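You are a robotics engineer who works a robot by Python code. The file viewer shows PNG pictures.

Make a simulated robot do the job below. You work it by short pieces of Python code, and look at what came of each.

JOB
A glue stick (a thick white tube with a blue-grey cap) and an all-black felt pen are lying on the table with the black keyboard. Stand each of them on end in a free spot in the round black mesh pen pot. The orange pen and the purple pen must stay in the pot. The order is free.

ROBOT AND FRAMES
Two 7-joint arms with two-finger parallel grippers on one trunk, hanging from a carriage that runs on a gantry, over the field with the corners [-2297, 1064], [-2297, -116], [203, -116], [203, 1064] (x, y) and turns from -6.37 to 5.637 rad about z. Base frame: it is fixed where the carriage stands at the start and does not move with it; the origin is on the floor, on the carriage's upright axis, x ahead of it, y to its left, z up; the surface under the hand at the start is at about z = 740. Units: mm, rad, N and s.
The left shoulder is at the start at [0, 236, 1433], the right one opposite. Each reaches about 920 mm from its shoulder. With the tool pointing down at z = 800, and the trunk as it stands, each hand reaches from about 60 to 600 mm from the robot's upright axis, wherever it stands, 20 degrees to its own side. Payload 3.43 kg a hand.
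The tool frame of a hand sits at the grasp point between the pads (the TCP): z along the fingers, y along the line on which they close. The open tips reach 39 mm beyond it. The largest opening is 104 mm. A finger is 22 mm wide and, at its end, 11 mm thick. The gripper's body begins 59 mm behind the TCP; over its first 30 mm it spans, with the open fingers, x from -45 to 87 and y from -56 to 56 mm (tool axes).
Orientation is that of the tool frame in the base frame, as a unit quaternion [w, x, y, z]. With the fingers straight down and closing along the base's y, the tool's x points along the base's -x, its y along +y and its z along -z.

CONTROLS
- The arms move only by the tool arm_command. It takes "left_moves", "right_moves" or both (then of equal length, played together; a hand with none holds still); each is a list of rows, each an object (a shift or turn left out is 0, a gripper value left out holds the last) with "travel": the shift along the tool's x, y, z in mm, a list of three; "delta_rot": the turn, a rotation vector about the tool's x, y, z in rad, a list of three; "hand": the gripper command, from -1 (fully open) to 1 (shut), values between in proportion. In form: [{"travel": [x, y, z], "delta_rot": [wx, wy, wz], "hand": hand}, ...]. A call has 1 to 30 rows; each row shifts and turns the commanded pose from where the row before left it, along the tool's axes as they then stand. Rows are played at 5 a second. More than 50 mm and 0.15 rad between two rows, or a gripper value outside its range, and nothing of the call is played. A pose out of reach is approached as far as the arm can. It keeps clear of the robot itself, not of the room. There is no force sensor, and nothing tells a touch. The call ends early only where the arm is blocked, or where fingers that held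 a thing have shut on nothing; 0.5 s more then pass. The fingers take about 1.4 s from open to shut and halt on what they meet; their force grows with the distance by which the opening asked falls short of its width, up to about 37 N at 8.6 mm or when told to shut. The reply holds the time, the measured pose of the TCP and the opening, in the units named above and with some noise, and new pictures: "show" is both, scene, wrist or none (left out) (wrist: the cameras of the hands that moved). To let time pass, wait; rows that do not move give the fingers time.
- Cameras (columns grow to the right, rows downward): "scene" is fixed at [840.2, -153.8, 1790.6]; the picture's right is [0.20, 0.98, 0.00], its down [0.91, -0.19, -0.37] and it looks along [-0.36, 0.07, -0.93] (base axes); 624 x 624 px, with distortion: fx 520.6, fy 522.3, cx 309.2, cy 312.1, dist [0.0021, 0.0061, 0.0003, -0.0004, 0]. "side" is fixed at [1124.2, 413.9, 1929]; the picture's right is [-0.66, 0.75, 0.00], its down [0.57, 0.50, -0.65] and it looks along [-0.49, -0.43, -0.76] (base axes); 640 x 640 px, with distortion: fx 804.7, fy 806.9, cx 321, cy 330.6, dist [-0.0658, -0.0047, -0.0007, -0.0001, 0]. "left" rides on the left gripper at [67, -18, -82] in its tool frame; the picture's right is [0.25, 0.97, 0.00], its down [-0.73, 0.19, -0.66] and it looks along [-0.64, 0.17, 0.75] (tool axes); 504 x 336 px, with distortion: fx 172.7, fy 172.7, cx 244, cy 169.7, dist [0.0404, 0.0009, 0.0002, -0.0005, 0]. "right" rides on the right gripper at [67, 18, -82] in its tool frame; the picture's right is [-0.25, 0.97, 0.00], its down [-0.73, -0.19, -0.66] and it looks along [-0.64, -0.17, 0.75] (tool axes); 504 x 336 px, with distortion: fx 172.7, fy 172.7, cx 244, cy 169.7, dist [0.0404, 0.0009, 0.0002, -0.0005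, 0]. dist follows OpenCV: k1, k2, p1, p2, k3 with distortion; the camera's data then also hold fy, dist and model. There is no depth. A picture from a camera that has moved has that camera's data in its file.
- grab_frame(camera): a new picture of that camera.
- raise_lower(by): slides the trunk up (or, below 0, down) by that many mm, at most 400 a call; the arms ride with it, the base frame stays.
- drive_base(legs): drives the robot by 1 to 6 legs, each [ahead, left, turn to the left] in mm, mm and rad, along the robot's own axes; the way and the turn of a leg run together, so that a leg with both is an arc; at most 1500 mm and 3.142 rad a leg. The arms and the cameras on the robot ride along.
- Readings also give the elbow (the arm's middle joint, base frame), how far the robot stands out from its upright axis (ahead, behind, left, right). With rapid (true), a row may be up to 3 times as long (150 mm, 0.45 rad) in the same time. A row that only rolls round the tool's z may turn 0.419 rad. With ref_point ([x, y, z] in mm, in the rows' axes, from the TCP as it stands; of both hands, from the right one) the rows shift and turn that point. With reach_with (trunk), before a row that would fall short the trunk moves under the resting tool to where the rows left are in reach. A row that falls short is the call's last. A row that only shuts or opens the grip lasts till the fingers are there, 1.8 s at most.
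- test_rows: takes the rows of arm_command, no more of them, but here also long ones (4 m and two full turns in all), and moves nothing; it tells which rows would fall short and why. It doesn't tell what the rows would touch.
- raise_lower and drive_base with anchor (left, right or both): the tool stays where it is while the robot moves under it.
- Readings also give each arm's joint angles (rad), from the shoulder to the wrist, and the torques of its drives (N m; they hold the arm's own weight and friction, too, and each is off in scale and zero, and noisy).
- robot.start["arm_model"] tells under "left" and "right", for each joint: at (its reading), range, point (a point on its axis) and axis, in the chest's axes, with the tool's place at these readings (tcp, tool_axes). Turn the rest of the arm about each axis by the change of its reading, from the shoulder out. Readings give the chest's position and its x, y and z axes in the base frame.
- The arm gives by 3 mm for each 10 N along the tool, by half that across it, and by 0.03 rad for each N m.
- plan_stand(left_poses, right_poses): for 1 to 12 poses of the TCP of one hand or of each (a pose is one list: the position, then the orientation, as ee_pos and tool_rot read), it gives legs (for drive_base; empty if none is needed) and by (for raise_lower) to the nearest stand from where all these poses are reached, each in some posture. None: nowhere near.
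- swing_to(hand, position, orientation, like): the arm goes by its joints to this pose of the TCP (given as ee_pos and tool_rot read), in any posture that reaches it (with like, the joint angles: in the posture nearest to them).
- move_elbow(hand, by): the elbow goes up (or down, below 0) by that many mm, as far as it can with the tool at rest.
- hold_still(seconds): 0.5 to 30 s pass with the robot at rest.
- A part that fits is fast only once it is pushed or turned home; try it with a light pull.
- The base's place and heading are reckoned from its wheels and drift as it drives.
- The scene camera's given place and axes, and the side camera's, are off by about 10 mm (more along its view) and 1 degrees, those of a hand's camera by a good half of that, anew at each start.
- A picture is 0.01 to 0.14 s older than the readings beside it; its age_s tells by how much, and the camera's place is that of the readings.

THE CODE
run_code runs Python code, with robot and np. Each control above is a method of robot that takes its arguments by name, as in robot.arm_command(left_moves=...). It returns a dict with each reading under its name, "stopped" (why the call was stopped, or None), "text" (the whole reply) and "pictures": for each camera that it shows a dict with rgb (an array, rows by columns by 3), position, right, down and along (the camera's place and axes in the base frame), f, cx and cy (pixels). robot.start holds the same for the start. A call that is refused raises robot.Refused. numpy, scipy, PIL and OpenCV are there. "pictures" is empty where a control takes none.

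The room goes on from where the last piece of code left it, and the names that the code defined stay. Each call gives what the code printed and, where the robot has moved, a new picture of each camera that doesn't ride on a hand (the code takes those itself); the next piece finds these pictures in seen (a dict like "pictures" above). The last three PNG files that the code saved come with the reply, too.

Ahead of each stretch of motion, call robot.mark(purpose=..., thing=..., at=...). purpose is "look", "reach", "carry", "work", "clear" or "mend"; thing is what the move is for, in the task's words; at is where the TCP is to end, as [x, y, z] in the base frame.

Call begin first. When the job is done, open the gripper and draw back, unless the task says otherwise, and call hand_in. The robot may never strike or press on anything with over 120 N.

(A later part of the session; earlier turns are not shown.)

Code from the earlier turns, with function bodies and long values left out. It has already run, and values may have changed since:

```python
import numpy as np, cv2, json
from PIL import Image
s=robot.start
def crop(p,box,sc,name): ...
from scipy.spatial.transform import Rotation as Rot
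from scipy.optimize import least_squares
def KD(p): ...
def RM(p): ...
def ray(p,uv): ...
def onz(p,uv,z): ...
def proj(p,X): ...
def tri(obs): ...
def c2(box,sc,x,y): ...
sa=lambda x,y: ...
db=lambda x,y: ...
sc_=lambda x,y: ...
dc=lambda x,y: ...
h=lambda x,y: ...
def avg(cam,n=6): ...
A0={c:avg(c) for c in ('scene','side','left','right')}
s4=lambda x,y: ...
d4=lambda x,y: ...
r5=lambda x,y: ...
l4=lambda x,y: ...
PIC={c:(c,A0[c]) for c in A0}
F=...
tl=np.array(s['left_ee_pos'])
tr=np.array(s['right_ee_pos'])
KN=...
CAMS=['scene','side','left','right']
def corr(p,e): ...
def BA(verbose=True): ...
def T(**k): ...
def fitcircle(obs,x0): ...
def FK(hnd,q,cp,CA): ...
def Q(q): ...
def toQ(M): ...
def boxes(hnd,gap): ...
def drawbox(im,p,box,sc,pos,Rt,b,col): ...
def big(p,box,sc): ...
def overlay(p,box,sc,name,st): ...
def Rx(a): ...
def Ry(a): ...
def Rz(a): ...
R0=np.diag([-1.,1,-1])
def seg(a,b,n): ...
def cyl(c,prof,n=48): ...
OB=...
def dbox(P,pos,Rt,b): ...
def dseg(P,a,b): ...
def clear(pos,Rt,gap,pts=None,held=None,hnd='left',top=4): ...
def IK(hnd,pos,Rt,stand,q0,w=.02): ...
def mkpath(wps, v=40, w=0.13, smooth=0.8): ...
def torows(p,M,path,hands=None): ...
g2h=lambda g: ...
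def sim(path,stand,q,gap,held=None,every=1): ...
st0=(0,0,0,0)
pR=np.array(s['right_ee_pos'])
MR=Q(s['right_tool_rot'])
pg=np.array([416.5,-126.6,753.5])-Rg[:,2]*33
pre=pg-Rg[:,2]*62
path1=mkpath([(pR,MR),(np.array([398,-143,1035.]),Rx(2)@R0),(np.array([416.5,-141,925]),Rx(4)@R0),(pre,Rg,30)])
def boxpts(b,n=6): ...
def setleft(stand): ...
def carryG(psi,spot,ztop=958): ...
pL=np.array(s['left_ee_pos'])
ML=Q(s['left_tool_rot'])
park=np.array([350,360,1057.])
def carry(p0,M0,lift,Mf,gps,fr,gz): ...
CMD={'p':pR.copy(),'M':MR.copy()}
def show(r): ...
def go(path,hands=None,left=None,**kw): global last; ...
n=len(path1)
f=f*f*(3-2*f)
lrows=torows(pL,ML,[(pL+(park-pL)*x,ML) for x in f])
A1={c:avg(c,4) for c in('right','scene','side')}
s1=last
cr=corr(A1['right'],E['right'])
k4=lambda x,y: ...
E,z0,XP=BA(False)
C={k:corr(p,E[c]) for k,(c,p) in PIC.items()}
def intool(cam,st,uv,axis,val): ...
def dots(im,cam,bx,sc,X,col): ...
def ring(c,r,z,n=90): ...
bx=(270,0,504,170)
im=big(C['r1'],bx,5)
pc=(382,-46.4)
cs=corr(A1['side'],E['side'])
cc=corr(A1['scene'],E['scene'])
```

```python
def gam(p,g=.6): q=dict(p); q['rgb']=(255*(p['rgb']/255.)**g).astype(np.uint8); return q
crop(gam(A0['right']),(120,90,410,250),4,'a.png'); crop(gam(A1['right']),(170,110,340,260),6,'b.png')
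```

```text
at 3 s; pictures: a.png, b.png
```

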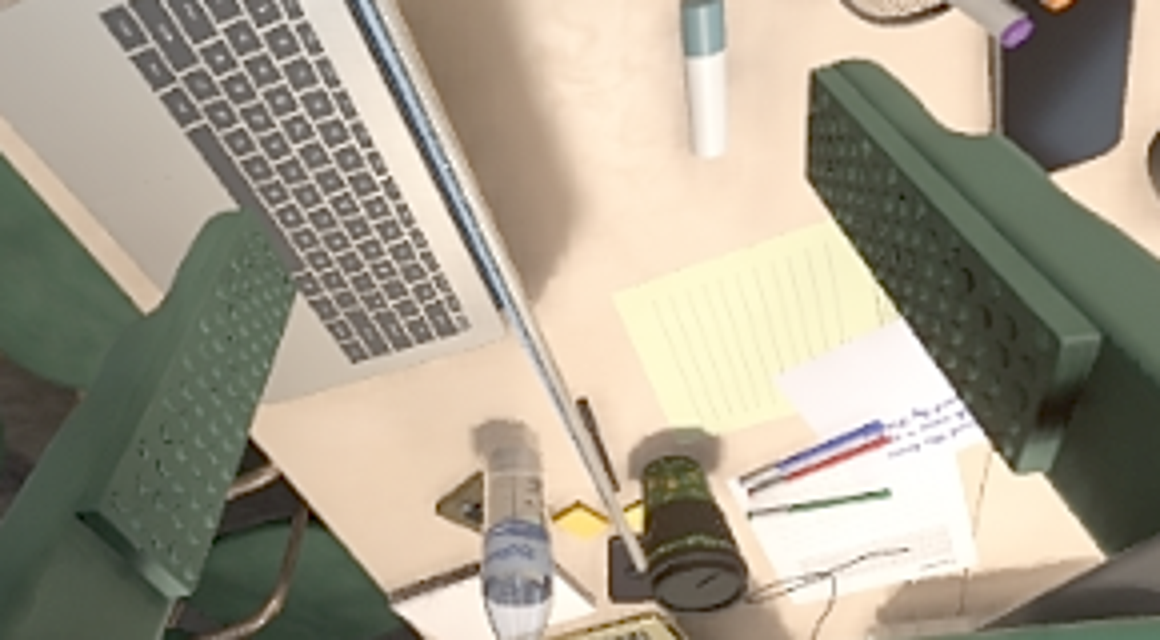

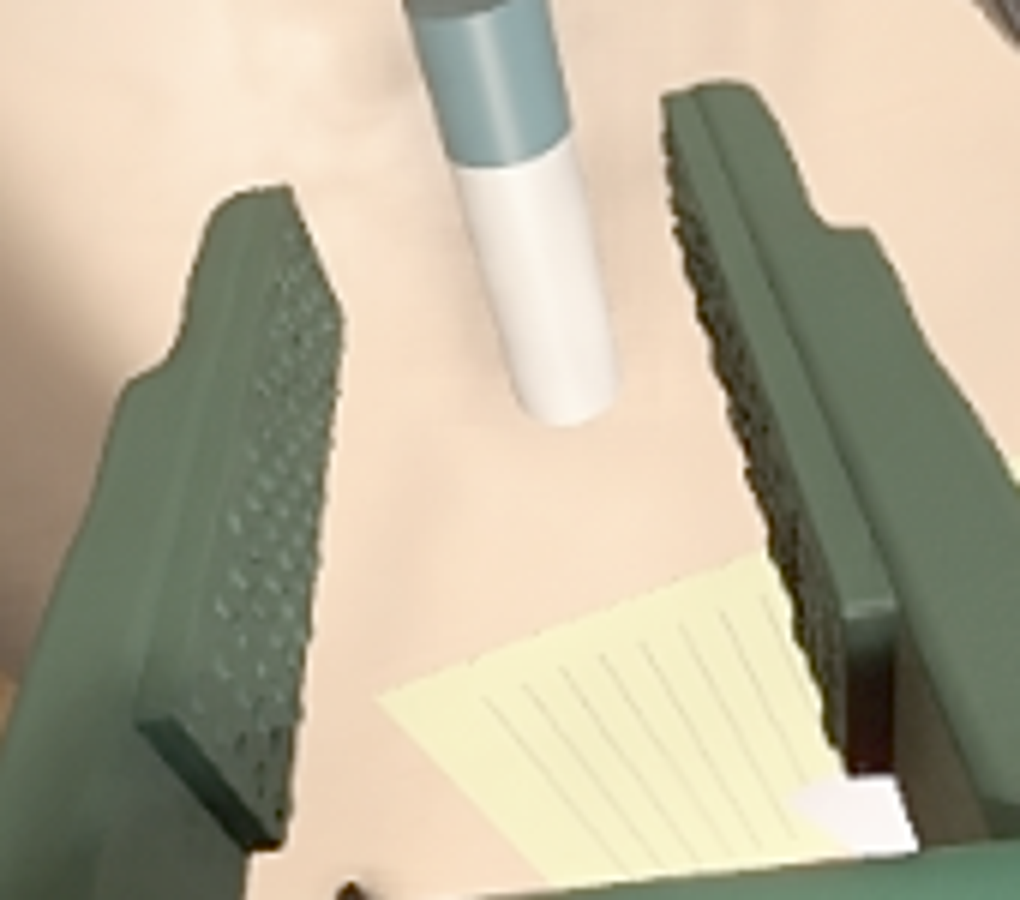

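```python
a4=lambda x,y:c2((120,90),4,x,y); b6=lambda x,y:c2((170,110),6,x,y); d9=lambda x,y:c2((310,280),9,x,y); s9=lambda x,y:c2((225,240),9,x,y)
# (pic, state, uv, sx, sy, end(1 tip/0 root), outward offset)
PADS=[('right',s,a4(243,208),1,-1,1,0),('right',s,a4(297,290),-1,-1,1,0),('right',s,a4(809,72),1,1,1,0),('right',s,a4(806,176),-1,1,1,0),
('right',s,a4(97,510),1,-1,0,0),('right',s,a4(190,592),-1,-1,0,0),('right',s,a4(1062,339),1,1,0,0),('right',s,a4(1014,473),-1,1,0,0),
('r1',s1,b6(291,184),1,-1,1,0),('r1',s1,b6(344,315),-1,-1,1,0),('r1',s1,b6(661,95),1,1,1,0),
('r1',s1,b6(172,716),1,-1,0,0),('r1',s1,b6(283,848),-1,-1,0,0),('r1',s1,b6(846,613),1,1,0,0),('r1',s1,b6(847,775),-1,1,0,0),
('side',s1,d9(309,724),-1,-1,1,0),('side',s1,d9(377,660),1,-1,1,0),('side',s1,d9(478,825),-1,1,1,0),
('scene',s1,s9(581,561),-1,1,1,0),('scene',s1,s9(383,607),-1,-1,1,0)]
def BA(verbose=True):
    names=list(F); X0=[tri([(PIC[c][1],uv) for c,uv in F[n][0].items()])[0] for n in names]
    def un(x): return {c:x[6*i:6*i+6]*[1,1,1,.001,.001,.001] for i,c in enumerate(CAMS)},x[24],x[25:30],x[30:].reshape(-1,3)
    def res(x,pr=False):
        E,z0,g,X=un(x); C={k:corr(p,E[c]) for k,(c,p) in PIC.items()}; r=[]
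        for c in CAMS:
            f=1 if c in('scene','side') else .55
            r+=list(E[c]/(f*np.array([7,7,12,.012,.012,.012])))
        r+=[(z0-740)/4,(g[1]-38.8)/.4,(g[4]-.3)/.4]
        for n,Xi in zip(names,X):
            rr=[(proj(C[c],Xi)[0]-uv) for c,uv in F[n][0].items()]
            r+=list(np.ravel(rr)/.5)
            if F[n][1] is not None: r.append((Xi[2]-z0-F[n][1])/.6)
            if pr: print(n,Xi.round(1),np.round(np.ravel(rr),1))
        for c,uv,Xk in KN:
            rr=proj(C[c],Xk)[0]-uv; r+=list(rr/1.0)
            if pr: print(c,rr)
        for c,st,uv,sx,sy,en,off in PADS:
            gp=st['right_finger_gap']; Xt=np.array([sx*g[0],sy*(gp/2+g[4]+off),g[1]-g[2]*(104-gp)/2-(1-en)*g[3]])
            rr=proj(C[c],np.array(st['right_ee_pos'])+Q(st['right_tool_rot'])@Xt)[0]-uv; r+=list(rr/.5)
            if pr: print('pad',c,rr.round(1))
        return np.array(r)
    o=least_squares(res,np.r_[np.zeros(24),740,10,38.8,.48,60,.3,np.ravel(X0)],loss='soft_l1',f_scale=2)
    res(o.x,verbose); E,z0,g,X=un(o.x); print(E,z0,'pad',g); return E,z0,g,dict(zip(names,X))
F['purple bottom']=(F['purple bottom'][0],6.5)
E,z0,gpar,XP=BA(); C={k:corr(p,E[c]) for k,(c,p) in PIC.items()}
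```

```text
orange top [412.8  -7.2 868.9] [-0.1  0.2 -0.1 -0.   0.2 -0.1]
purple top [424.5 -21.5 868.6] [ 0.1  0.1 -0.4 -0.3  0.1 -0.3  0.1  0. ]
rim c [382.4 -45.6 832.4] [-0.   0.1  0.1 -0. ]
glue white end [ 511.5 -126.5  749.7] [-0.   0.2  0.1 -0.1]
pen cap end [ 741.8 -254.   744.4] [-0.1  0.2  0.4 -0.1 -0.1  0.5  0.   0.2]
bottle top [ 818.6 -335.4  951.3] [-0.   0.1  0.1 -0. ]
cup notch [ 881.4 -174.7  868.7] [ 0. -0. -0.  0.]
postit1a [ 900.8 -284.5  748.7] [-0.1  0.2  0.2 -0. ]
postit1b [ 920.4 -317.   748.8] [ 0.  -0.  -0.1  0. ]
postit2 [ 975.8 -222.8  745.7] [ 0. -0. -0.  0.]
y1 [ 628.9 -208.4  739.2] [-0.  -0.3 -0.3  0.2  0.  -0.1 -0.1  0.   0.1 -0.2]
y2 [784.6 120.  739.1] [-0.2  0.2  0.  -0.   0.3 -0.1]
y3 [ 835.8 -172.6  739.2] [-0.   0.3 -0.2 -0.2]
w1 [760.8 -83.1 739. ] [-0.   0.3  1.   0.2 -0.4  0.  -0.5  0.6]
w2 [700.   49.2 739.1] [ 0.3 -0.4 -0.4  0.3 -0.4 -0.6  0.1  0.1]
w3 [889.5 137.3 739.1] [ 0.  0. -0. -0.]
w4 [ 906.1 -130.9  738.9] [ 0.4 -0.1  0.  -0.  -0.3 -0.  -0.3  0.3]
blue end [846.2  14.1 744. ] [-0.  -0.2 -0.2  0.  -0.1  0.   0.4 -0.2]
green end [964.4  32.  743.9] [-0.2 -0.1  0.3  0.3  0.1  0.7]
led [498.9 248.7 751.1] [ 0.2 -0.1  0.   0.1  0.  -0.3 -0.4 -0. ]
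lid top near [ 297.4 -256.1  977.3] [-0.   0.1  0.1 -0. ]
table corner [ 295.4 -596.8  738.9] [-0.1 -0.2 -0.1 -0.7  0.6 -0. ]
glue cap [ 414.7 -126.4  751.1] [-0.  -0.3  0.1 -0.3  0.1  0.5 -0.5  0.1]
orange bottom [356.3 -54.3 745.6] [-0.  -0.  -0.7 -0.3  0.2  0.1]
purple bottom [370.  -71.3 745.6] [ 0.1 -0.8 -0.   0.2]
scene [ 0.186 -0.498]
scene [-1.308 -0.912]
scene [ 0.382 -0.493]
scene [-0.763 -0.722]
side [ 0.121 -1.253]
side [-0.573 -0.999]
side [ 0.257 -0.324]
side [-0.465 -1.163]
pad right [ 0.2 -0.2]
pad right [-1.3 -0.4]
pad right [-0.4 -0.9]
pad right [-0.6 -0.2]
pad right [-3.  -0.2]
pad right [-2.4  0.3]
pad right [-1.3  0.6]
pad right [-0.9  0. ]
pad r1 [0.2 0.4]
pad r1 [0.6 0.8]
pad r1 [1.2 0.5]
pad r1 [ 1.4 -0.7]
pad r1 [ 0.6 -0.2]
pad r1 [ 0.9 -0.2]
pad r1 [1.4 0.4]
pad side [0.2 0.4]
pad side [0.2 0.7]
pad side [0.8 0.2]
pad scene [-0.   0.1]
pad scene [0.6 0.2]
{'scene': array([-2.422, -7.189, -3.745,  0.   ,  0.002, -0.002]), 'side': array([-3.691,  3.346, -6.322,  0.008, -0.006, -0.004]), 'left': array([-0.47 ,  3.246, -1.087, -0.005, -0.005, -0.006]), 'right': array([-5.609, -2.674,  2.32 ,  0.007,  0.001,  0.002])} 739.0574120801638 pad [10.502 38.324  0.321 68.822  1.169]
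at 3 s; pictures: none, as the robot has not moved
```

```python
def rel(p,st,hnd='right'):
    M=Q(st[hnd+'_tool_rot']); return M.T@(p['position']-np.array(st[hnd+'_ee_pos'])),M.T@RM(p)
print(*rel(A0['right'],s)); print(*rel(A1['right'],s1)); print(*rel(A0['left'],s,'left'))
t0,Mc0=rel(A0['right'],s); t1,Mc1=rel(A1['right'],s1)
TC=dict(A0['right']); TC['position']=(t0+t1+np.array([67,18,-82])*2)/4; TC['right'],TC['down'],TC['along']=Rot.from_matrix([Mc0,Mc1]).mean().as_matrix().T
KN=[('scene',c2((130,110),7,330,767),tr+[10.5,-52.7,-38.7]),('scene',c2((130,110),7,782,694),tr+[10.5,52.7,-38.7]),
('scene',c2((360,170),7,183,668),tl+[10.5,-52.7,-38.7]),('scene',c2((360,170),7,612,588),tl+[10.5,52.7,-38.7]),
('side',c2((300,110),7,173,660),tr+[10.5,-52.7,-38.7]),('side',c2((300,110),7,519,857),tr+[10.5,52.7,-38.7]),
('side',c2((410,270),7,168,664),tl+[10.5,-52.7,-38.7]),('side',c2((410,270),7,597,947),tl+[10.5,52.7,-38.7])]
def BA(verbose=True):
    names=list(F); X0=[tri([(PIC[c][1],uv) for c,uv in F[n][0].items()])[0] for n in names]
    hp=[k for k,(c,p) in PIC.items() if c in('left','right')]; m=30+6*len(hp); U=np.array([1,1,1,.001,.001,.001])
    def un(x):
        E={c:x[6*i:6*i+6]*U for i,c in enumerate(CAMS)}; C={k:corr(p,E[c]) for k,(c,p) in PIC.items()}
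        for i,k in enumerate(hp): C[k]=corr(C[k],x[30+6*i:36+6*i]*U)
        return E,C,x[24],x[25:30],x[m:].reshape(-1,3)
    def res(x,pr=False):
        E,C,z0,g,X=un(x); r=list(x[30:m]/np.tile([.5,.5,.5,2,2,2],len(hp))); tc=corr(TC,E['right'])
        for c in CAMS:
            f=1 if c in('scene','side') else .55
            r+=list(E[c]/(f*np.array([7,7,12,.012,.012,.012])))
        r+=[(z0-740)/4,(g[1]-38.8)/.4,(g[4]-.5)/.5]
        for n,Xi in zip(names,X):
            rr=[(proj(C[c],Xi)[0]-uv) for c,uv in F[n][0].items()]
            r+=list(np.ravel(rr)/.4)
            if F[n][1] is not None: r.append((Xi[2]-z0-F[n][1])/.6)
            if pr: print(n,Xi.round(1),np.round(np.ravel(rr),1))
        for c,uv,Xk in KN:
            rr=proj(C[c],Xk)[0]-uv; r+=list(rr/.6)
            if pr: print(c,rr)
        for c,st,uv,sx,sy,en,off in PADS:
            gp=st['right_finger_gap']; Xt=np.array([sx*g[0],sy*(gp/2+g[4]+off),g[1]-g[2]*(104-gp)/2-(1-en)*g[3]])
            rr=(proj(tc,Xt) if PIC[c][0]=='right' else proj(C[c],np.array(st['right_ee_pos'])+Q(st['right_tool_rot'])@Xt))[0]-uv; r+=list(rr/(.5 if en else 1.))
            if pr: print('pad',c,rr.round(1))
        return np.array(r)
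    o=least_squares(res,np.r_[np.zeros(24),740,10,38.8,.4,68,.3,np.zeros(m-30),np.ravel(X0)],loss='soft_l1',f_scale=2)
    res(o.x,verbose); E,C,z0,g,X=un(o.x); sd=np.sqrt(np.diag(np.linalg.inv(o.jac.T@o.jac))); print(E,z0,'pad',g,'sd',sd[24:30]); return E,C,z0,g,dict(zip(names,X))
E,C,z0,gpar,XP=BA()
```

```text
[ 66.067  18.5   -83.368] [[-0.254 -0.727 -0.637]
 [ 0.967 -0.192 -0.167]
 [-0.001 -0.659  0.752]]
[ 67.053  17.125 -82.549] [[-0.253 -0.728 -0.637]
 [ 0.967 -0.19  -0.167]
 [ 0.    -0.659  0.752]]
[ 66.5 -17.7 -82.8] [[ 0.252 -0.729 -0.636]
 [ 0.968  0.189  0.167]
 [-0.001 -0.657  0.753]]
orange top [412.7  -7.3 870.2] [-0.1  0.2  0.  -0.   0.1 -0. ]
purple top [424.5 -21.4 870. ] [ 0.2  0.1 -0.2 -0.2  0.  -0.2  0.1  0. ]
rim c [382.6 -45.6 834.2] [-0.   0.1  0.1 -0. ]
glue white end [ 511.9 -126.2  751.9] [-0.   0.2  0.1 -0.1]
pen cap end [ 742.1 -253.3  746.6] [-0.1  0.1  0.3 -0.2 -0.1  0.5  0.1  0.2]
bottle top [ 819.  -335.5  951.8] [-0.  0.  0. -0.]
cup notch [ 881.6 -174.4  869.6] [ 0. -0. -0.  0.]
postit1a [ 900.9 -283.7  750.3] [-0.1  0.1  0.2 -0. ]
postit1b [ 920.5 -316.1  750.4] [ 0.  -0.1 -0.1  0. ]
postit2 [ 975.8 -222.1  747.3] [ 0. -0. -0.  0.]
y1 [ 629.2 -207.9  741.4] [-0.  -0.4 -0.3  0.1 -0.  -0.  -0.1  0.   0.1 -0.1]
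y2 [784.7 120.4 741.5] [-0.2  0.2  0.1 -0.1  0.3 -0. ]
y3 [ 836.  -171.9  741.5] [-0.1  0.2 -0.1 -0.2]
w1 [761.  -82.5 741.5] [ 0.   0.3  1.   0.1 -0.5  0.1 -0.4  0.3]
w2 [700.3  49.6 741.7] [ 0.4 -0.3 -0.4  0.2 -0.5 -0.5  0.1 -0.2]
w3 [889.4 137.8 741.4] [ 0.  0. -0. -0.]
w4 [ 906.2 -130.1  741.3] [ 0.5 -0.  -0.  -0.1 -0.3 -0.1 -0.4  0.2]
blue end [846.3  14.6 746.4] [ 0.  -0.1 -0.2  0.  -0.1  0.   0.2 -0.2]
green end [964.4  32.8 746.2] [-0.1 -0.1  0.3  0.3 -0.1  0.6]
led [498.7 248.9 753.3] [ 0.1 -0.   0.1  0.1 -0.1 -0.2 -0.1 -0.1]
lid top near [ 297.7 -256.5  978.5] [ 0. -0. -0.  0.]
table corner [ 296.7 -595.5  741.2] [-0.1 -0.3 -0.1 -0.4  0.4  0.1]
glue cap [ 414.9 -126.1  753.5] [ 0.1 -0.2  0.1 -0.2  0.   0.4 -0.5 -0. ]
orange bottom [356.9 -54.3 747.5] [-0.   0.1 -0.6 -0.1  0.2 -0. ]
purple bottom [370.5 -71.4 748. ] [ 0.1 -0.6 -0.1  0.2]
scene [-0.201 -0.343]
scene [-1.061 -0.709]
scene [ 0.247 -0.115]
scene [-0.552  0.284]
side [ 0.321 -0.438]
side [-0.249 -0.579]
side [0.083 0.759]
side [-0.62  -0.789]
pad right [ 1.6 -0.1]
pad right [-0.1 -0.3]
pad right [ 0.4 -0.6]
pad right [-0.  0.]
pad right [ 0.  -0.2]
pad right [0.1 0.1]
pad right [-0.2  1. ]
pad right [-0.1 -0.1]
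pad r1 [-0.8  0.2]
pad r1 [-0.3  0.7]
pad r1 [-0.   0.2]
pad r1 [ 0.4 -0.3]
pad r1 [-0.1  0. ]
pad r1 [-0.7 -0.1]
pad r1 [0.1 0.3]
pad side [0.3 0.5]
pad side [0.3 0.8]
pad side [0.7 0.2]
pad scene [-0.2  0.1]
pad scene [0.6 0.1]
{'scene': array([-4.916, -6.339, -5.187,  0.001,  0.004, -0.004]), 'side': array([-5.351,  4.494, -7.026,  0.01 , -0.004, -0.005]), 'left': array([-0.236,  3.938, -2.66 , -0.006, -0.004, -0.006]), 'right': array([-6.171, -2.211,  1.726,  0.004,  0.005,  0.004])} 741.4143820618766 pad [10.516 38.462  0.365 68.69   1.022] sd [1.023 0.15  0.418 0.009 0.445 0.192]
at 3 s; pictures: none, as the robot has not moved
```

```python
tipz=lambda g:38.8-.364*(104-g)/2
def boxes(hnd,gap):
    cy=-18 if hnd=='left' else 18; g=gap/2; t=tipz(gap)
    return {'f+':((-11,g,t-20),(11,g+11.5,t)),'f-':((-11,-g-11.5,t-20),(11,-g,t)),'F+':((-13,g,-59),(13,g+16,t-20)),'F-':((-13,-g-16,-59),(13,-g,t-20)),
     'body':((-23,-56,-115),(23,56,-59)),'blk':((-45,-15,-108),(-24,15,-70)),'cam':((55,cy-16,-110),(87,cy+16,-72))}
OB['pot']=(cyl((382.6,-45.7),[(742,39.4),(834.7,39.4)],120),1.8)
OB['orange']=(seg(XP['orange bottom'],XP['orange top'],50),5.); OB['purple']=(seg(XP['purple bottom'],XP['purple top'],50),5.)
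for ro in(7,9,10,11,12):
  for pi in(0,2):
    M=Rx(ro)@Ry(pi)@R0; p_=np.array([418,-126.2,753.])-M[:,2]*19.5
    qq,e,pts=IK('right',p_,M,st0,np.array(s1['right_joint angles'])); print(ro,pi,qq,round(e,1),clear(p_,M,32,pts,None,'right',3))
cs=corr(A1['side'],E['side']); cc=corr(A1['scene'],E['scene'])
overlay(cc,(170,150,350,330),5,'a.png',s1); overlay(cs,(300,200,440,400),5,'b.png',s1)
```

```text
7 0 [-0.192  0.019  0.182  1.106  2.819  1.529  2.852] 0.0 [(0.9, 'pot', 'body'), (29.0, 'lid', 'wrist'), (36.8, 'purple', 'F+')]
7 2 [-0.188  0.05   0.177  1.074  2.811  1.566  2.832] 0.0 [(1.8, 'pot', 'body'), (28.2, 'lid', 'wrist'), (37.2, 'purple', 'F+')]
9 0 [-0.173  0.016  0.18   1.108  2.858  1.523  2.825] 0.0 [(2.7, 'pot', 'body'), (20.9, 'lid', 'wrist'), (37.4, 'purple', 'F+')]
9 2 [-0.17   0.047  0.176  1.076  2.848  1.56   2.805] 0.0 [(3.7, 'pot', 'body'), (20.1, 'lid', 'wrist'), (37.8, 'purple', 'F+')]
10 0 [-0.165  0.208 -0.228  1.345  2.862  1.55   2.806] 0.9 [(3.7, 'pot', 'body'), (16.8, 'lid', 'wrist'), (37.7, 'purple', 'F+')]
10 2 [-0.161  0.088  0.08   1.138  2.862  1.569  2.789] 0.0 [(4.8, 'pot', 'body'), (16.0, 'lid', 'wrist'), (38.1, 'purple', 'F+')]
11 0 [-0.161  0.207 -0.228  1.351  2.862  1.561  2.798] 5.5 [(5.0, 'pot', 'body'), (12.8, 'lid', 'wrist'), (38.0, 'purple', 'F+')]
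11 2 [-0.155  0.234 -0.228  1.314  2.862  1.591  2.774] 2.9 [(6.1, 'pot', 'body'), (12.0, 'lid', 'wrist'), (38.4, 'purple', 'F+')]
12 0 [-0.158  0.206 -0.229  1.357  2.862  1.572  2.789] 10.1 [(6.3, 'pot', 'body'), (8.8, 'lid', 'wrist'), (38.3, 'purple', 'F+')]
12 2 [-0.151  0.233 -0.229  1.32   2.862  1.603  2.765] 7.4 [(7.5, 'pot', 'body'), (8.0, 'lid', 'wrist'), (38.7, 'purple', 'F+')]
at 3 s; pictures: a.png, b.png
```

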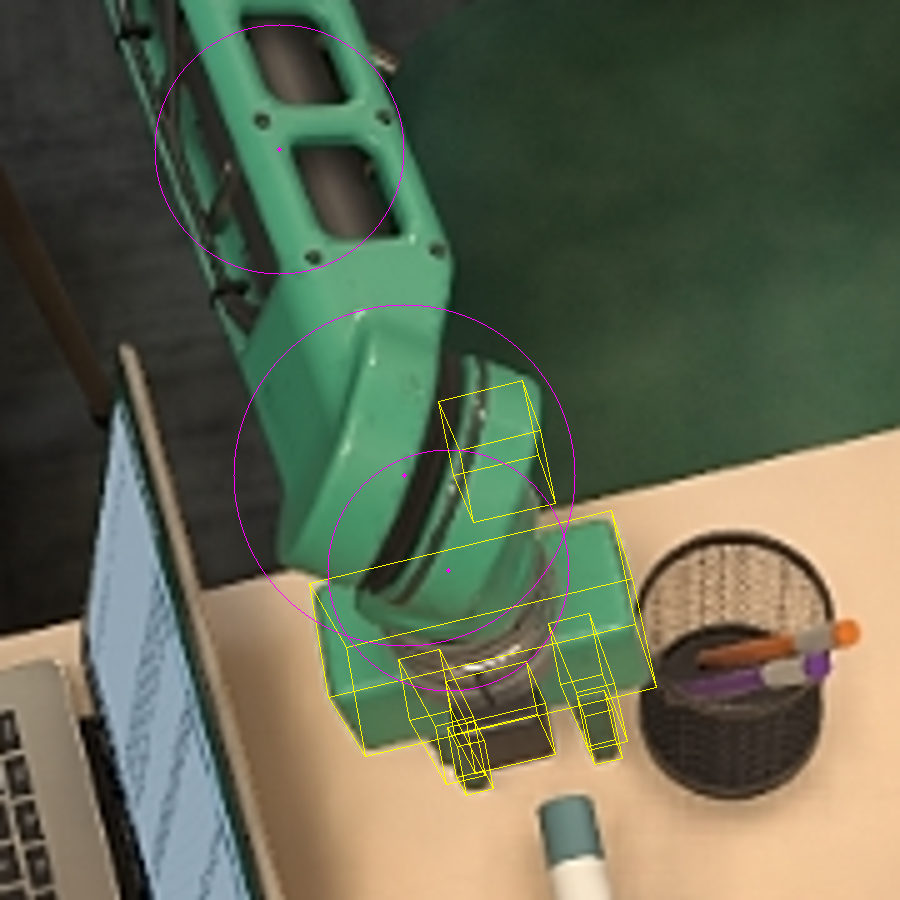

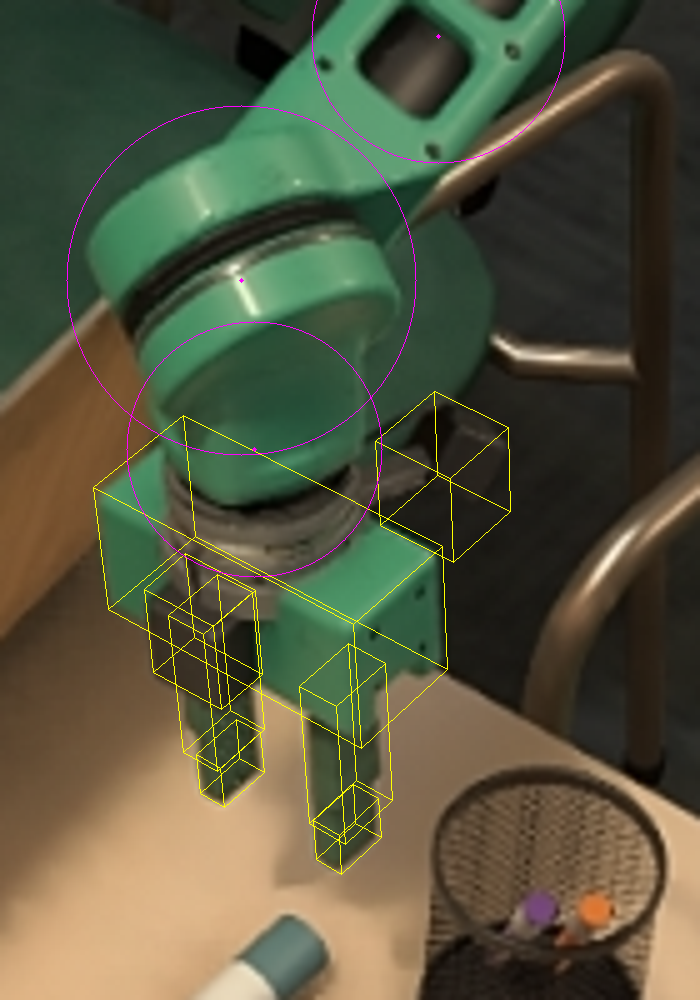

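```python
GZ=19.5
Rg=Rz(-.2)@Rx(8.5)@Ry(1.7)@R0; pg=np.array([417.8,-126.6,753.])-Rg[:,2]*GZ
path2=mkpath([(pre,CMD['M']),(pg-Rg[:,2]*25,Rg,25),(pg,Rg,14)])
print(robot.test_rows(right_moves=torows(CMD['p'],CMD['M'],path2))['text'],len(path2))
robot.mark(purpose='reach',thing='glue stick',at=[float(x) for x in pg])
go(path2,{0:g2h(32)})
A2={c:avg(c,3) for c in('right','side')}; s2=last
crop(gam(A2['right'],.8),(100,0,504,270),3,'a.png'); crop(gam(A2['side'],.8),(310,300,450,440),7,'b.png')
```

```text
every row is in reach 6
stopped None
time_s 4.3
right_ee_pos [419.2, -129.2, 772.3]
right_tool_rot [-0.013, -0.002, 0.997, 0.073]
right_finger_gap 31.8
right_joint angles [-0.175, 0.044, 0.175, 1.08, 2.843, 1.546, 2.817]
right_joint torques [-0.39, 11.45, 9.45, 6.06, 0.27, 0.11, 0.18]
right_elbow [78.0, -223.1, 1117.1]
left_ee_pos [351.2, 360.4, 1056.5]
chest position [0.3, -0.2, 1432.9]
robot x, y, heading [0.5, 0.8, 0.001]
err [0.832 0.283 0.023] [-0.002 -0.004  0.005]
at 4 s; pictures: scene, side, a.png, b.png
```

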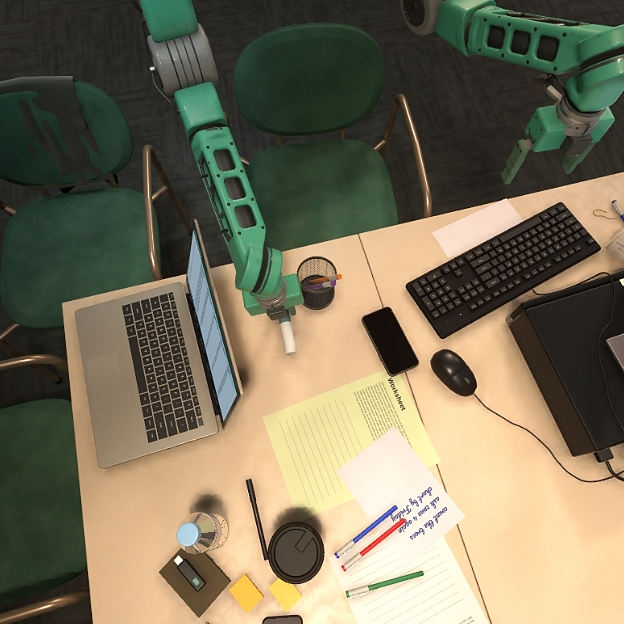

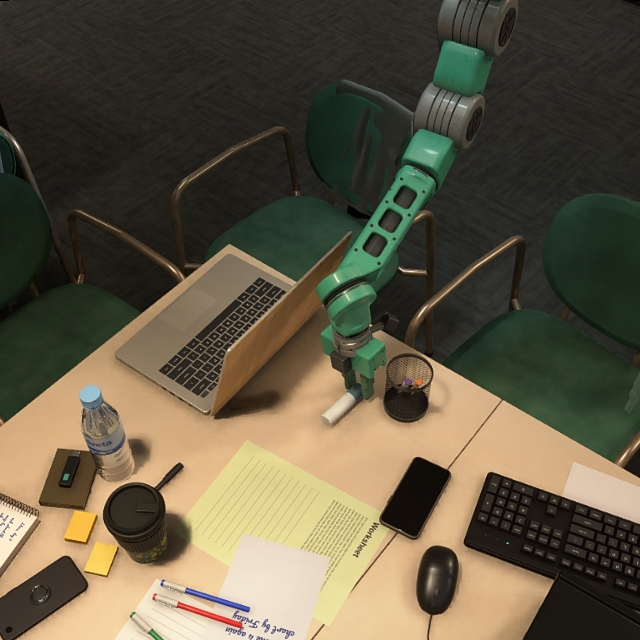

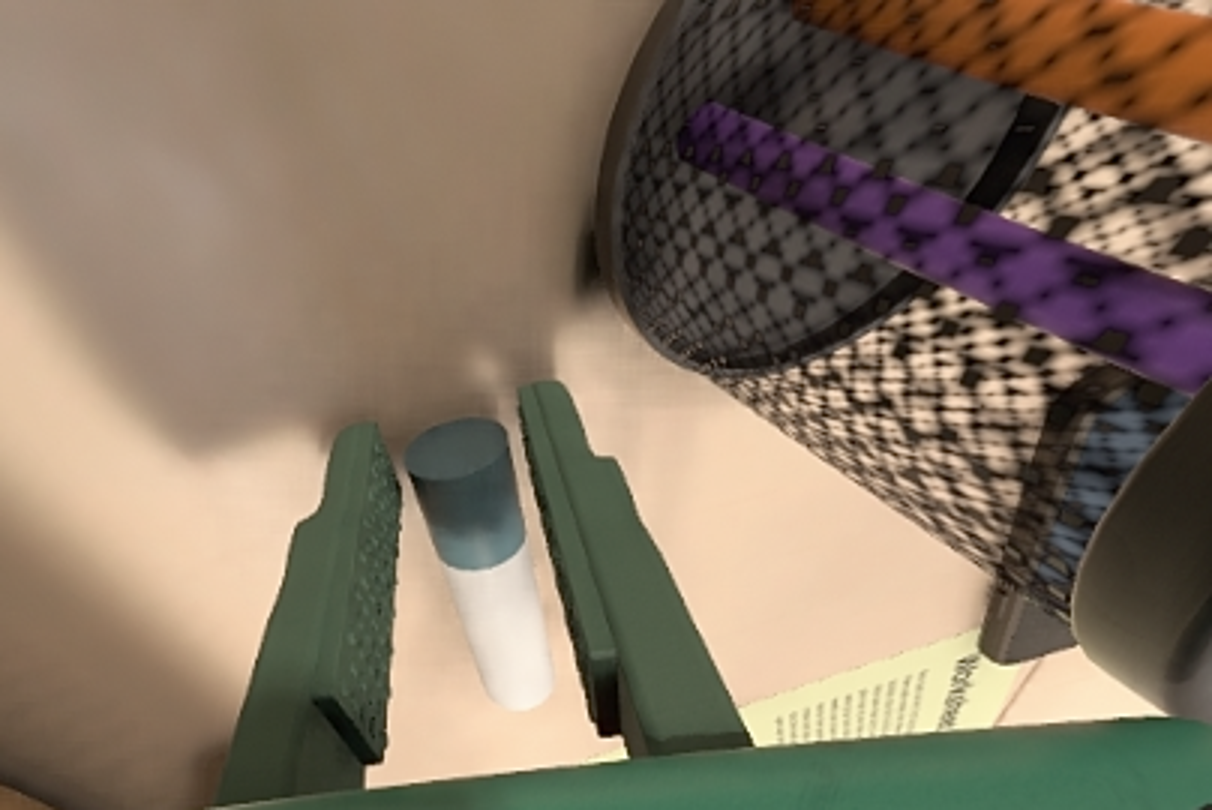

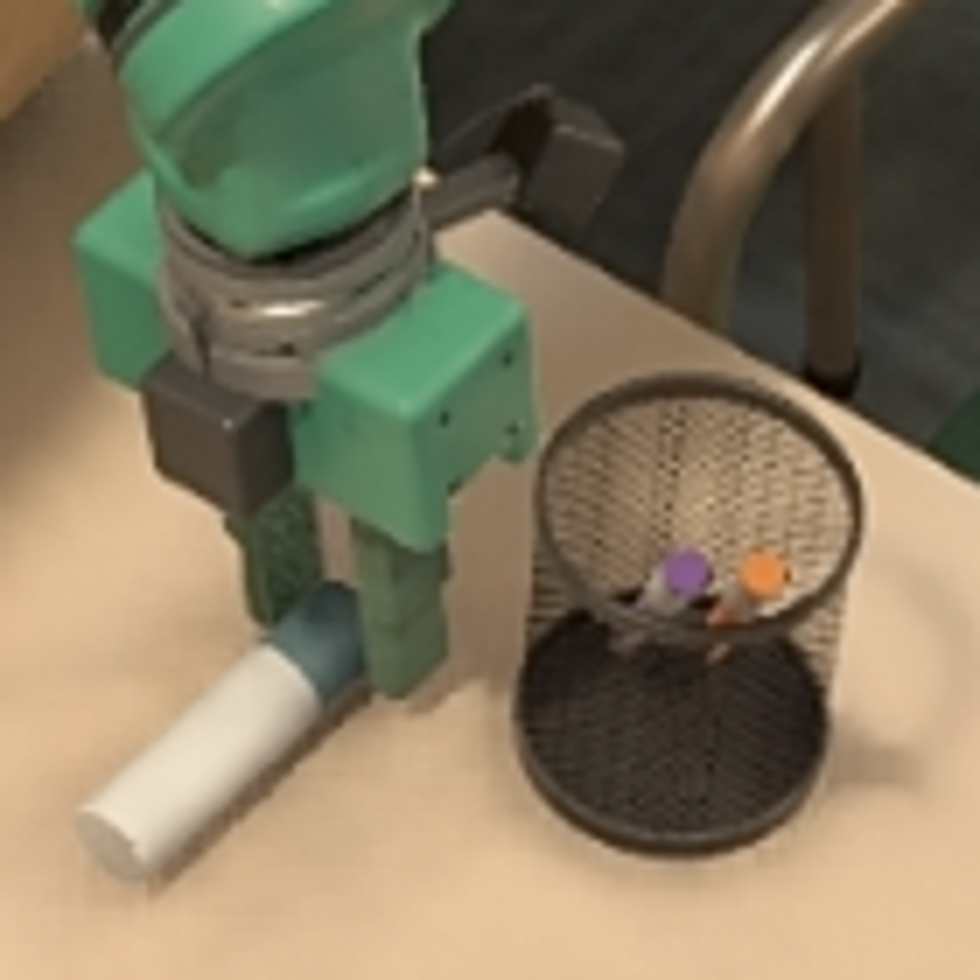

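```python
go([(CMD['p'],CMD['M'])],{0:1})
A3={c:avg(c,3) for c in('right',)}; s3=last
crop(gam(A3['right'],.8),(190,110,320,250),7,'a.png')
heldG=(np.array([-6,0,GZ]),np.array([-85,0,GZ-2.2]),13.5)
PSI=152; Rgp=Rz(PSI)@Ry(91.5)@R0
W=carry(pg,Rg,[0,-5,95],Rgp,[(396,-106,928),(372,-68,967),(361,-33,950)],[.3,.65,1],GZ)
path3=mkpath(W,w=.14,smooth=1); q3=sim(path3,st0,np.array(last['right_joint angles']),23,heldG)
print(robot.test_rows(right_moves=torows(CMD['p'],CMD['M'],path3+[(path3[-1][0]+[3,6,-102],Rgp)]))['text'])
```

```text
stopped None
time_s 5.3
right_ee_pos [419.2, -129.0, 771.8]
right_tool_rot [-0.013, -0.002, 0.997, 0.073]
right_finger_gap 25.2
right_joint angles [-0.175, 0.044, 0.173, 1.079, 2.843, 1.545, 2.819]
right_joint torques [-0.12, 11.34, 9.55, 6.25, 0.12, 0.19, 0.13]
right_elbow [78.0, -223.1, 1117.1]
left_ee_pos [351.2, 360.5, 1056.5]
chest position [0.4, -0.2, 1432.9]
robot x, y, heading [0.5, 0.8, 0.001]
err [ 0.832  0.483 -0.477] [-0.002 -0.004  0.005]
0 [ 418. -130.  783.] [-0.17  0.02  0.2   1.12  2.82  1.6   2.81] 0.0 [(13.9, 'pot', 'body'), (22.6, 'lid', 'wrist'), (43.6, 'purple', 'F+')]
1 [ 418. -131.  806.] [-0.17 -0.03  0.24  1.18  2.79  1.68  2.78] 0.0 [(20.9, 'pot', 'F+'), (28.9, 'lid', 'wrist'), (46.9, 'purple', 'f+')]
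2 [ 418. -132.  839.] [-0.17 -0.08  0.3   1.26  2.72  1.8   2.73] 0.0 [(21.9, 'pot', 'F+'), (42.3, 'lid', 'body'), (55.4, 'purple', 'f+')]
3 [ 416. -131.  866.] [-0.2  -0.1   0.35  1.31  2.62  1.92  2.66] 0.0 [(24.7, 'pot', 'f+'), (41.9, 'lid', 'body'), (63.8, 'purple', 'f+')]
4 [ 414. -126.  883.] [-0.25 -0.11  0.39  1.31  2.49  2.03  2.59] 0.0 [(31.7, 'pot', 'f+'), (55.3, 'lid', 'body'), (66.1, 'purple', 'f+')]
5 [ 410. -120.  896.] [-0.31 -0.11  0.43  1.29  2.35  2.12  2.49] 0.0 [(38.9, 'pot', 'f+'), (65.6, 'purple', 'f+'), (67.9, 'lid', 'body')]
6 [ 407. -115.  908.] [-0.37 -0.11  0.47  1.26  2.21  2.21  2.39] 0.0 [(45.7, 'pot', 'f+'), (66.6, 'purple', 'F+'), (78.2, 'lid', 'body')]
7 [ 403. -109.  921.] [-0.43 -0.11  0.52  1.22  2.06  2.29  2.28] 0.0 [(54.7, 'pot', 'f+'), (62.0, 'purple', 'held'), (77.9, 'orange', 'F+')]
8 [ 400. -102.  933.] [-0.49 -0.11  0.57  1.17  1.91  2.37  2.17] 0.0 [(55.1, 'purple', 'held'), (61.8, 'pot', 'held'), (72.0, 'orange', 'held')]
9 [396. -97. 942.] [-0.54 -0.12  0.62  1.12  1.78  2.43  2.07] 0.0 [(48.0, 'purple', 'held'), (64.3, 'pot', 'held'), (64.4, 'orange', 'held')]
10 [392. -90. 949.] [-0.6  -0.12  0.66  1.07  1.66  2.46  1.98] 0.0 [(39.2, 'purple', 'held'), (54.7, 'orange', 'held'), (62.7, 'pot', 'held')]
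11 [388. -84. 953.] [-0.65 -0.13  0.69  1.01  1.55  2.49  1.9 ] 0.0 [(30.1, 'purple', 'held'), (44.5, 'orange', 'held'), (58.8, 'pot', 'held')]
12 [383. -78. 957.] [-0.71 -0.13  0.71  0.96  1.46  2.5   1.83] 0.0 [(22.7, 'purple', 'held'), (35.5, 'orange', 'held'), (55.7, 'pot', 'held')]
13 [379. -72. 961.] [-0.76 -0.14  0.73  0.92  1.36  2.51  1.75] 0.0 [(17.2, 'purple', 'held'), (27.4, 'orange', 'held'), (53.5, 'pot', 'held')]
14 [375. -66. 965.] [-0.81 -0.15  0.75  0.88  1.28  2.51  1.69] 0.0 [(14.9, 'purple', 'held'), (21.5, 'orange', 'held'), (52.4, 'pot', 'held')]
15 [370. -60. 969.] [-0.85 -0.16  0.76  0.84  1.21  2.5   1.62] 0.0 [(15.7, 'purple', 'held'), (18.0, 'orange', 'held'), (52.0, 'pot', 'held')]
16 [366. -55. 972.] [-0.9  -0.17  0.77  0.81  1.14  2.48  1.57] 0.0 [(16.5, 'orange', 'held'), (18.3, 'purple', 'held'), (51.0, 'pot', 'held')]
17 [363. -50. 972.] [-0.94 -0.19  0.76  0.79  1.09  2.44  1.53] 0.0 [(15.7, 'orange', 'held'), (20.3, 'purple', 'held'), (48.1, 'pot', 'held')]
18 [360. -46. 969.] [-0.97 -0.2   0.75  0.78  1.06  2.39  1.5 ] 0.0 [(15.7, 'orange', 'held'), (22.3, 'purple', 'held'), (43.2, 'pot', 'held')]
19 [357. -42. 966.] [-1.   -0.22  0.74  0.77  1.02  2.33  1.48] 0.0 [(17.6, 'orange', 'held'), (25.3, 'purple', 'held'), (37.9, 'pot', 'held')]
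20 [354. -38. 962.] [-1.03 -0.25  0.73  0.76  1.    2.26  1.45] 0.0 [(19.9, 'orange', 'held'), (28.3, 'purple', 'held'), (33.2, 'pot', 'held')]
21 [351. -34. 959.] [-1.06 -0.28  0.72  0.76  0.97  2.19  1.43] 0.0 [(22.5, 'orange', 'held'), (28.7, 'pot', 'held'), (31.2, 'purple', 'held')]
22 [349. -31. 956.] [-1.08 -0.31  0.72  0.76  0.95  2.12  1.41] 0.0 [(24.7, 'pot', 'held'), (24.9, 'orange', 'held'), (33.6, 'purple', 'held')]
23 [346. -27. 952.] [-1.1  -0.35  0.72  0.77  0.93  2.04  1.4 ] 0.0 [(21.2, 'pot', 'held'), (27.1, 'orange', 'held'), (35.7, 'purple', 'held')]
24 [345. -25. 950.] [-1.11 -0.38  0.72  0.78  0.92  1.99  1.38] 0.0 [(19.1, 'pot', 'held'), (28.4, 'orange', 'held'), (37.0, 'purple', 'held')]
25 [344. -24. 949.] [-1.11 -0.39  0.72  0.79  0.92  1.97  1.38] 0.0 [(18.2, 'pot', 'held'), (29.0, 'orange', 'held'), (37.5, 'purple', 'held')]
every row is in reach
at 5 s; pictures: scene, side, a.png
```

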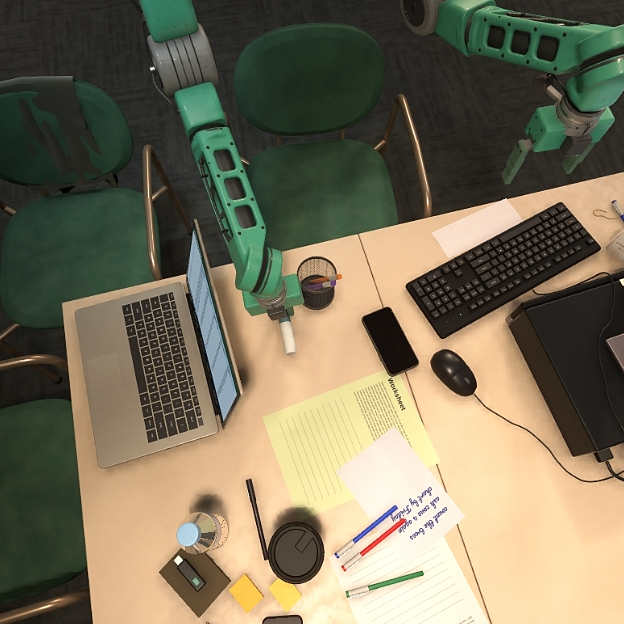

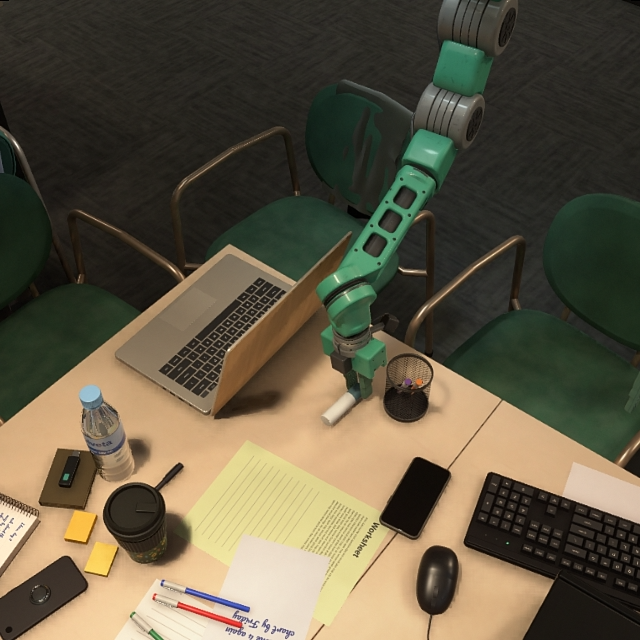

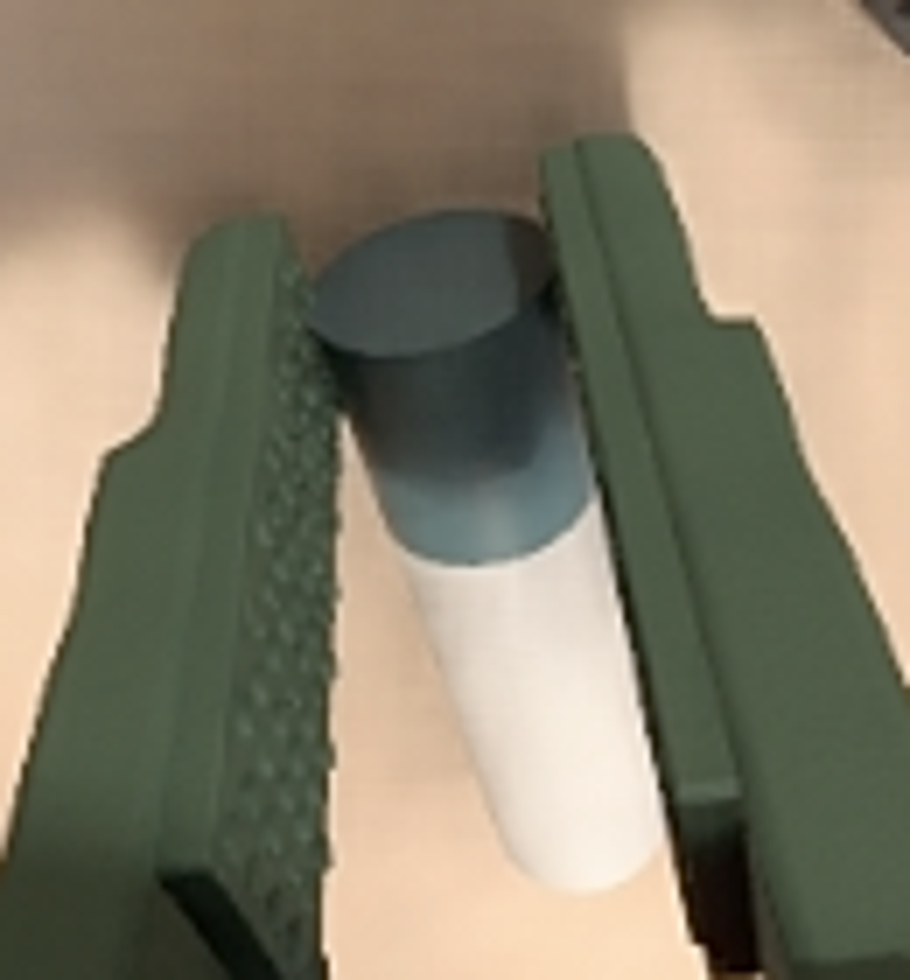

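```python
robot.mark(purpose='carry',thing='glue stick',at=[348.,-18.,849.])
go(path3)
A4={c:avg(c,4) for c in('right','side','scene')}; s4_=last
crop(gam(A4['right'],.8),(150,100,380,290),5,'a.png'); crop(gam(A4['side'],.8),(350,280,480,440),6,'b.png'); crop(A4['scene'],(270,200,380,320),8,'c.png')
```

```text
stopped stopped in row 5 (right hand): the held thing left the tool; the commanded pose is now the measured one
time_s 6.7
right_ee_pos [416.1, -126.5, 883.0]
right_tool_rot [-0.026, -0.059, 0.998, 0.01]
right_finger_gap 0.0
right_joint angles [-0.243, -0.108, 0.379, 1.318, 2.506, 2.004, 2.602]
right_joint torques [-0.06, 10.2, 10.18, 6.94, -0.11, 0.15, 0.06]
right_elbow [57.9, -222.6, 1128.2]
left_ee_pos [351.5, 360.7, 1056.6]
chest position [0.6, 0.0, 1432.9]
robot x, y, heading [0.5, 0.8, 0.001]
err [  72.312 -102.652  -66.49 ] [ 1.917 -0.336 -1.91 ]
at 7 s; pictures: scene, side, a.png, b.png, c.png
```

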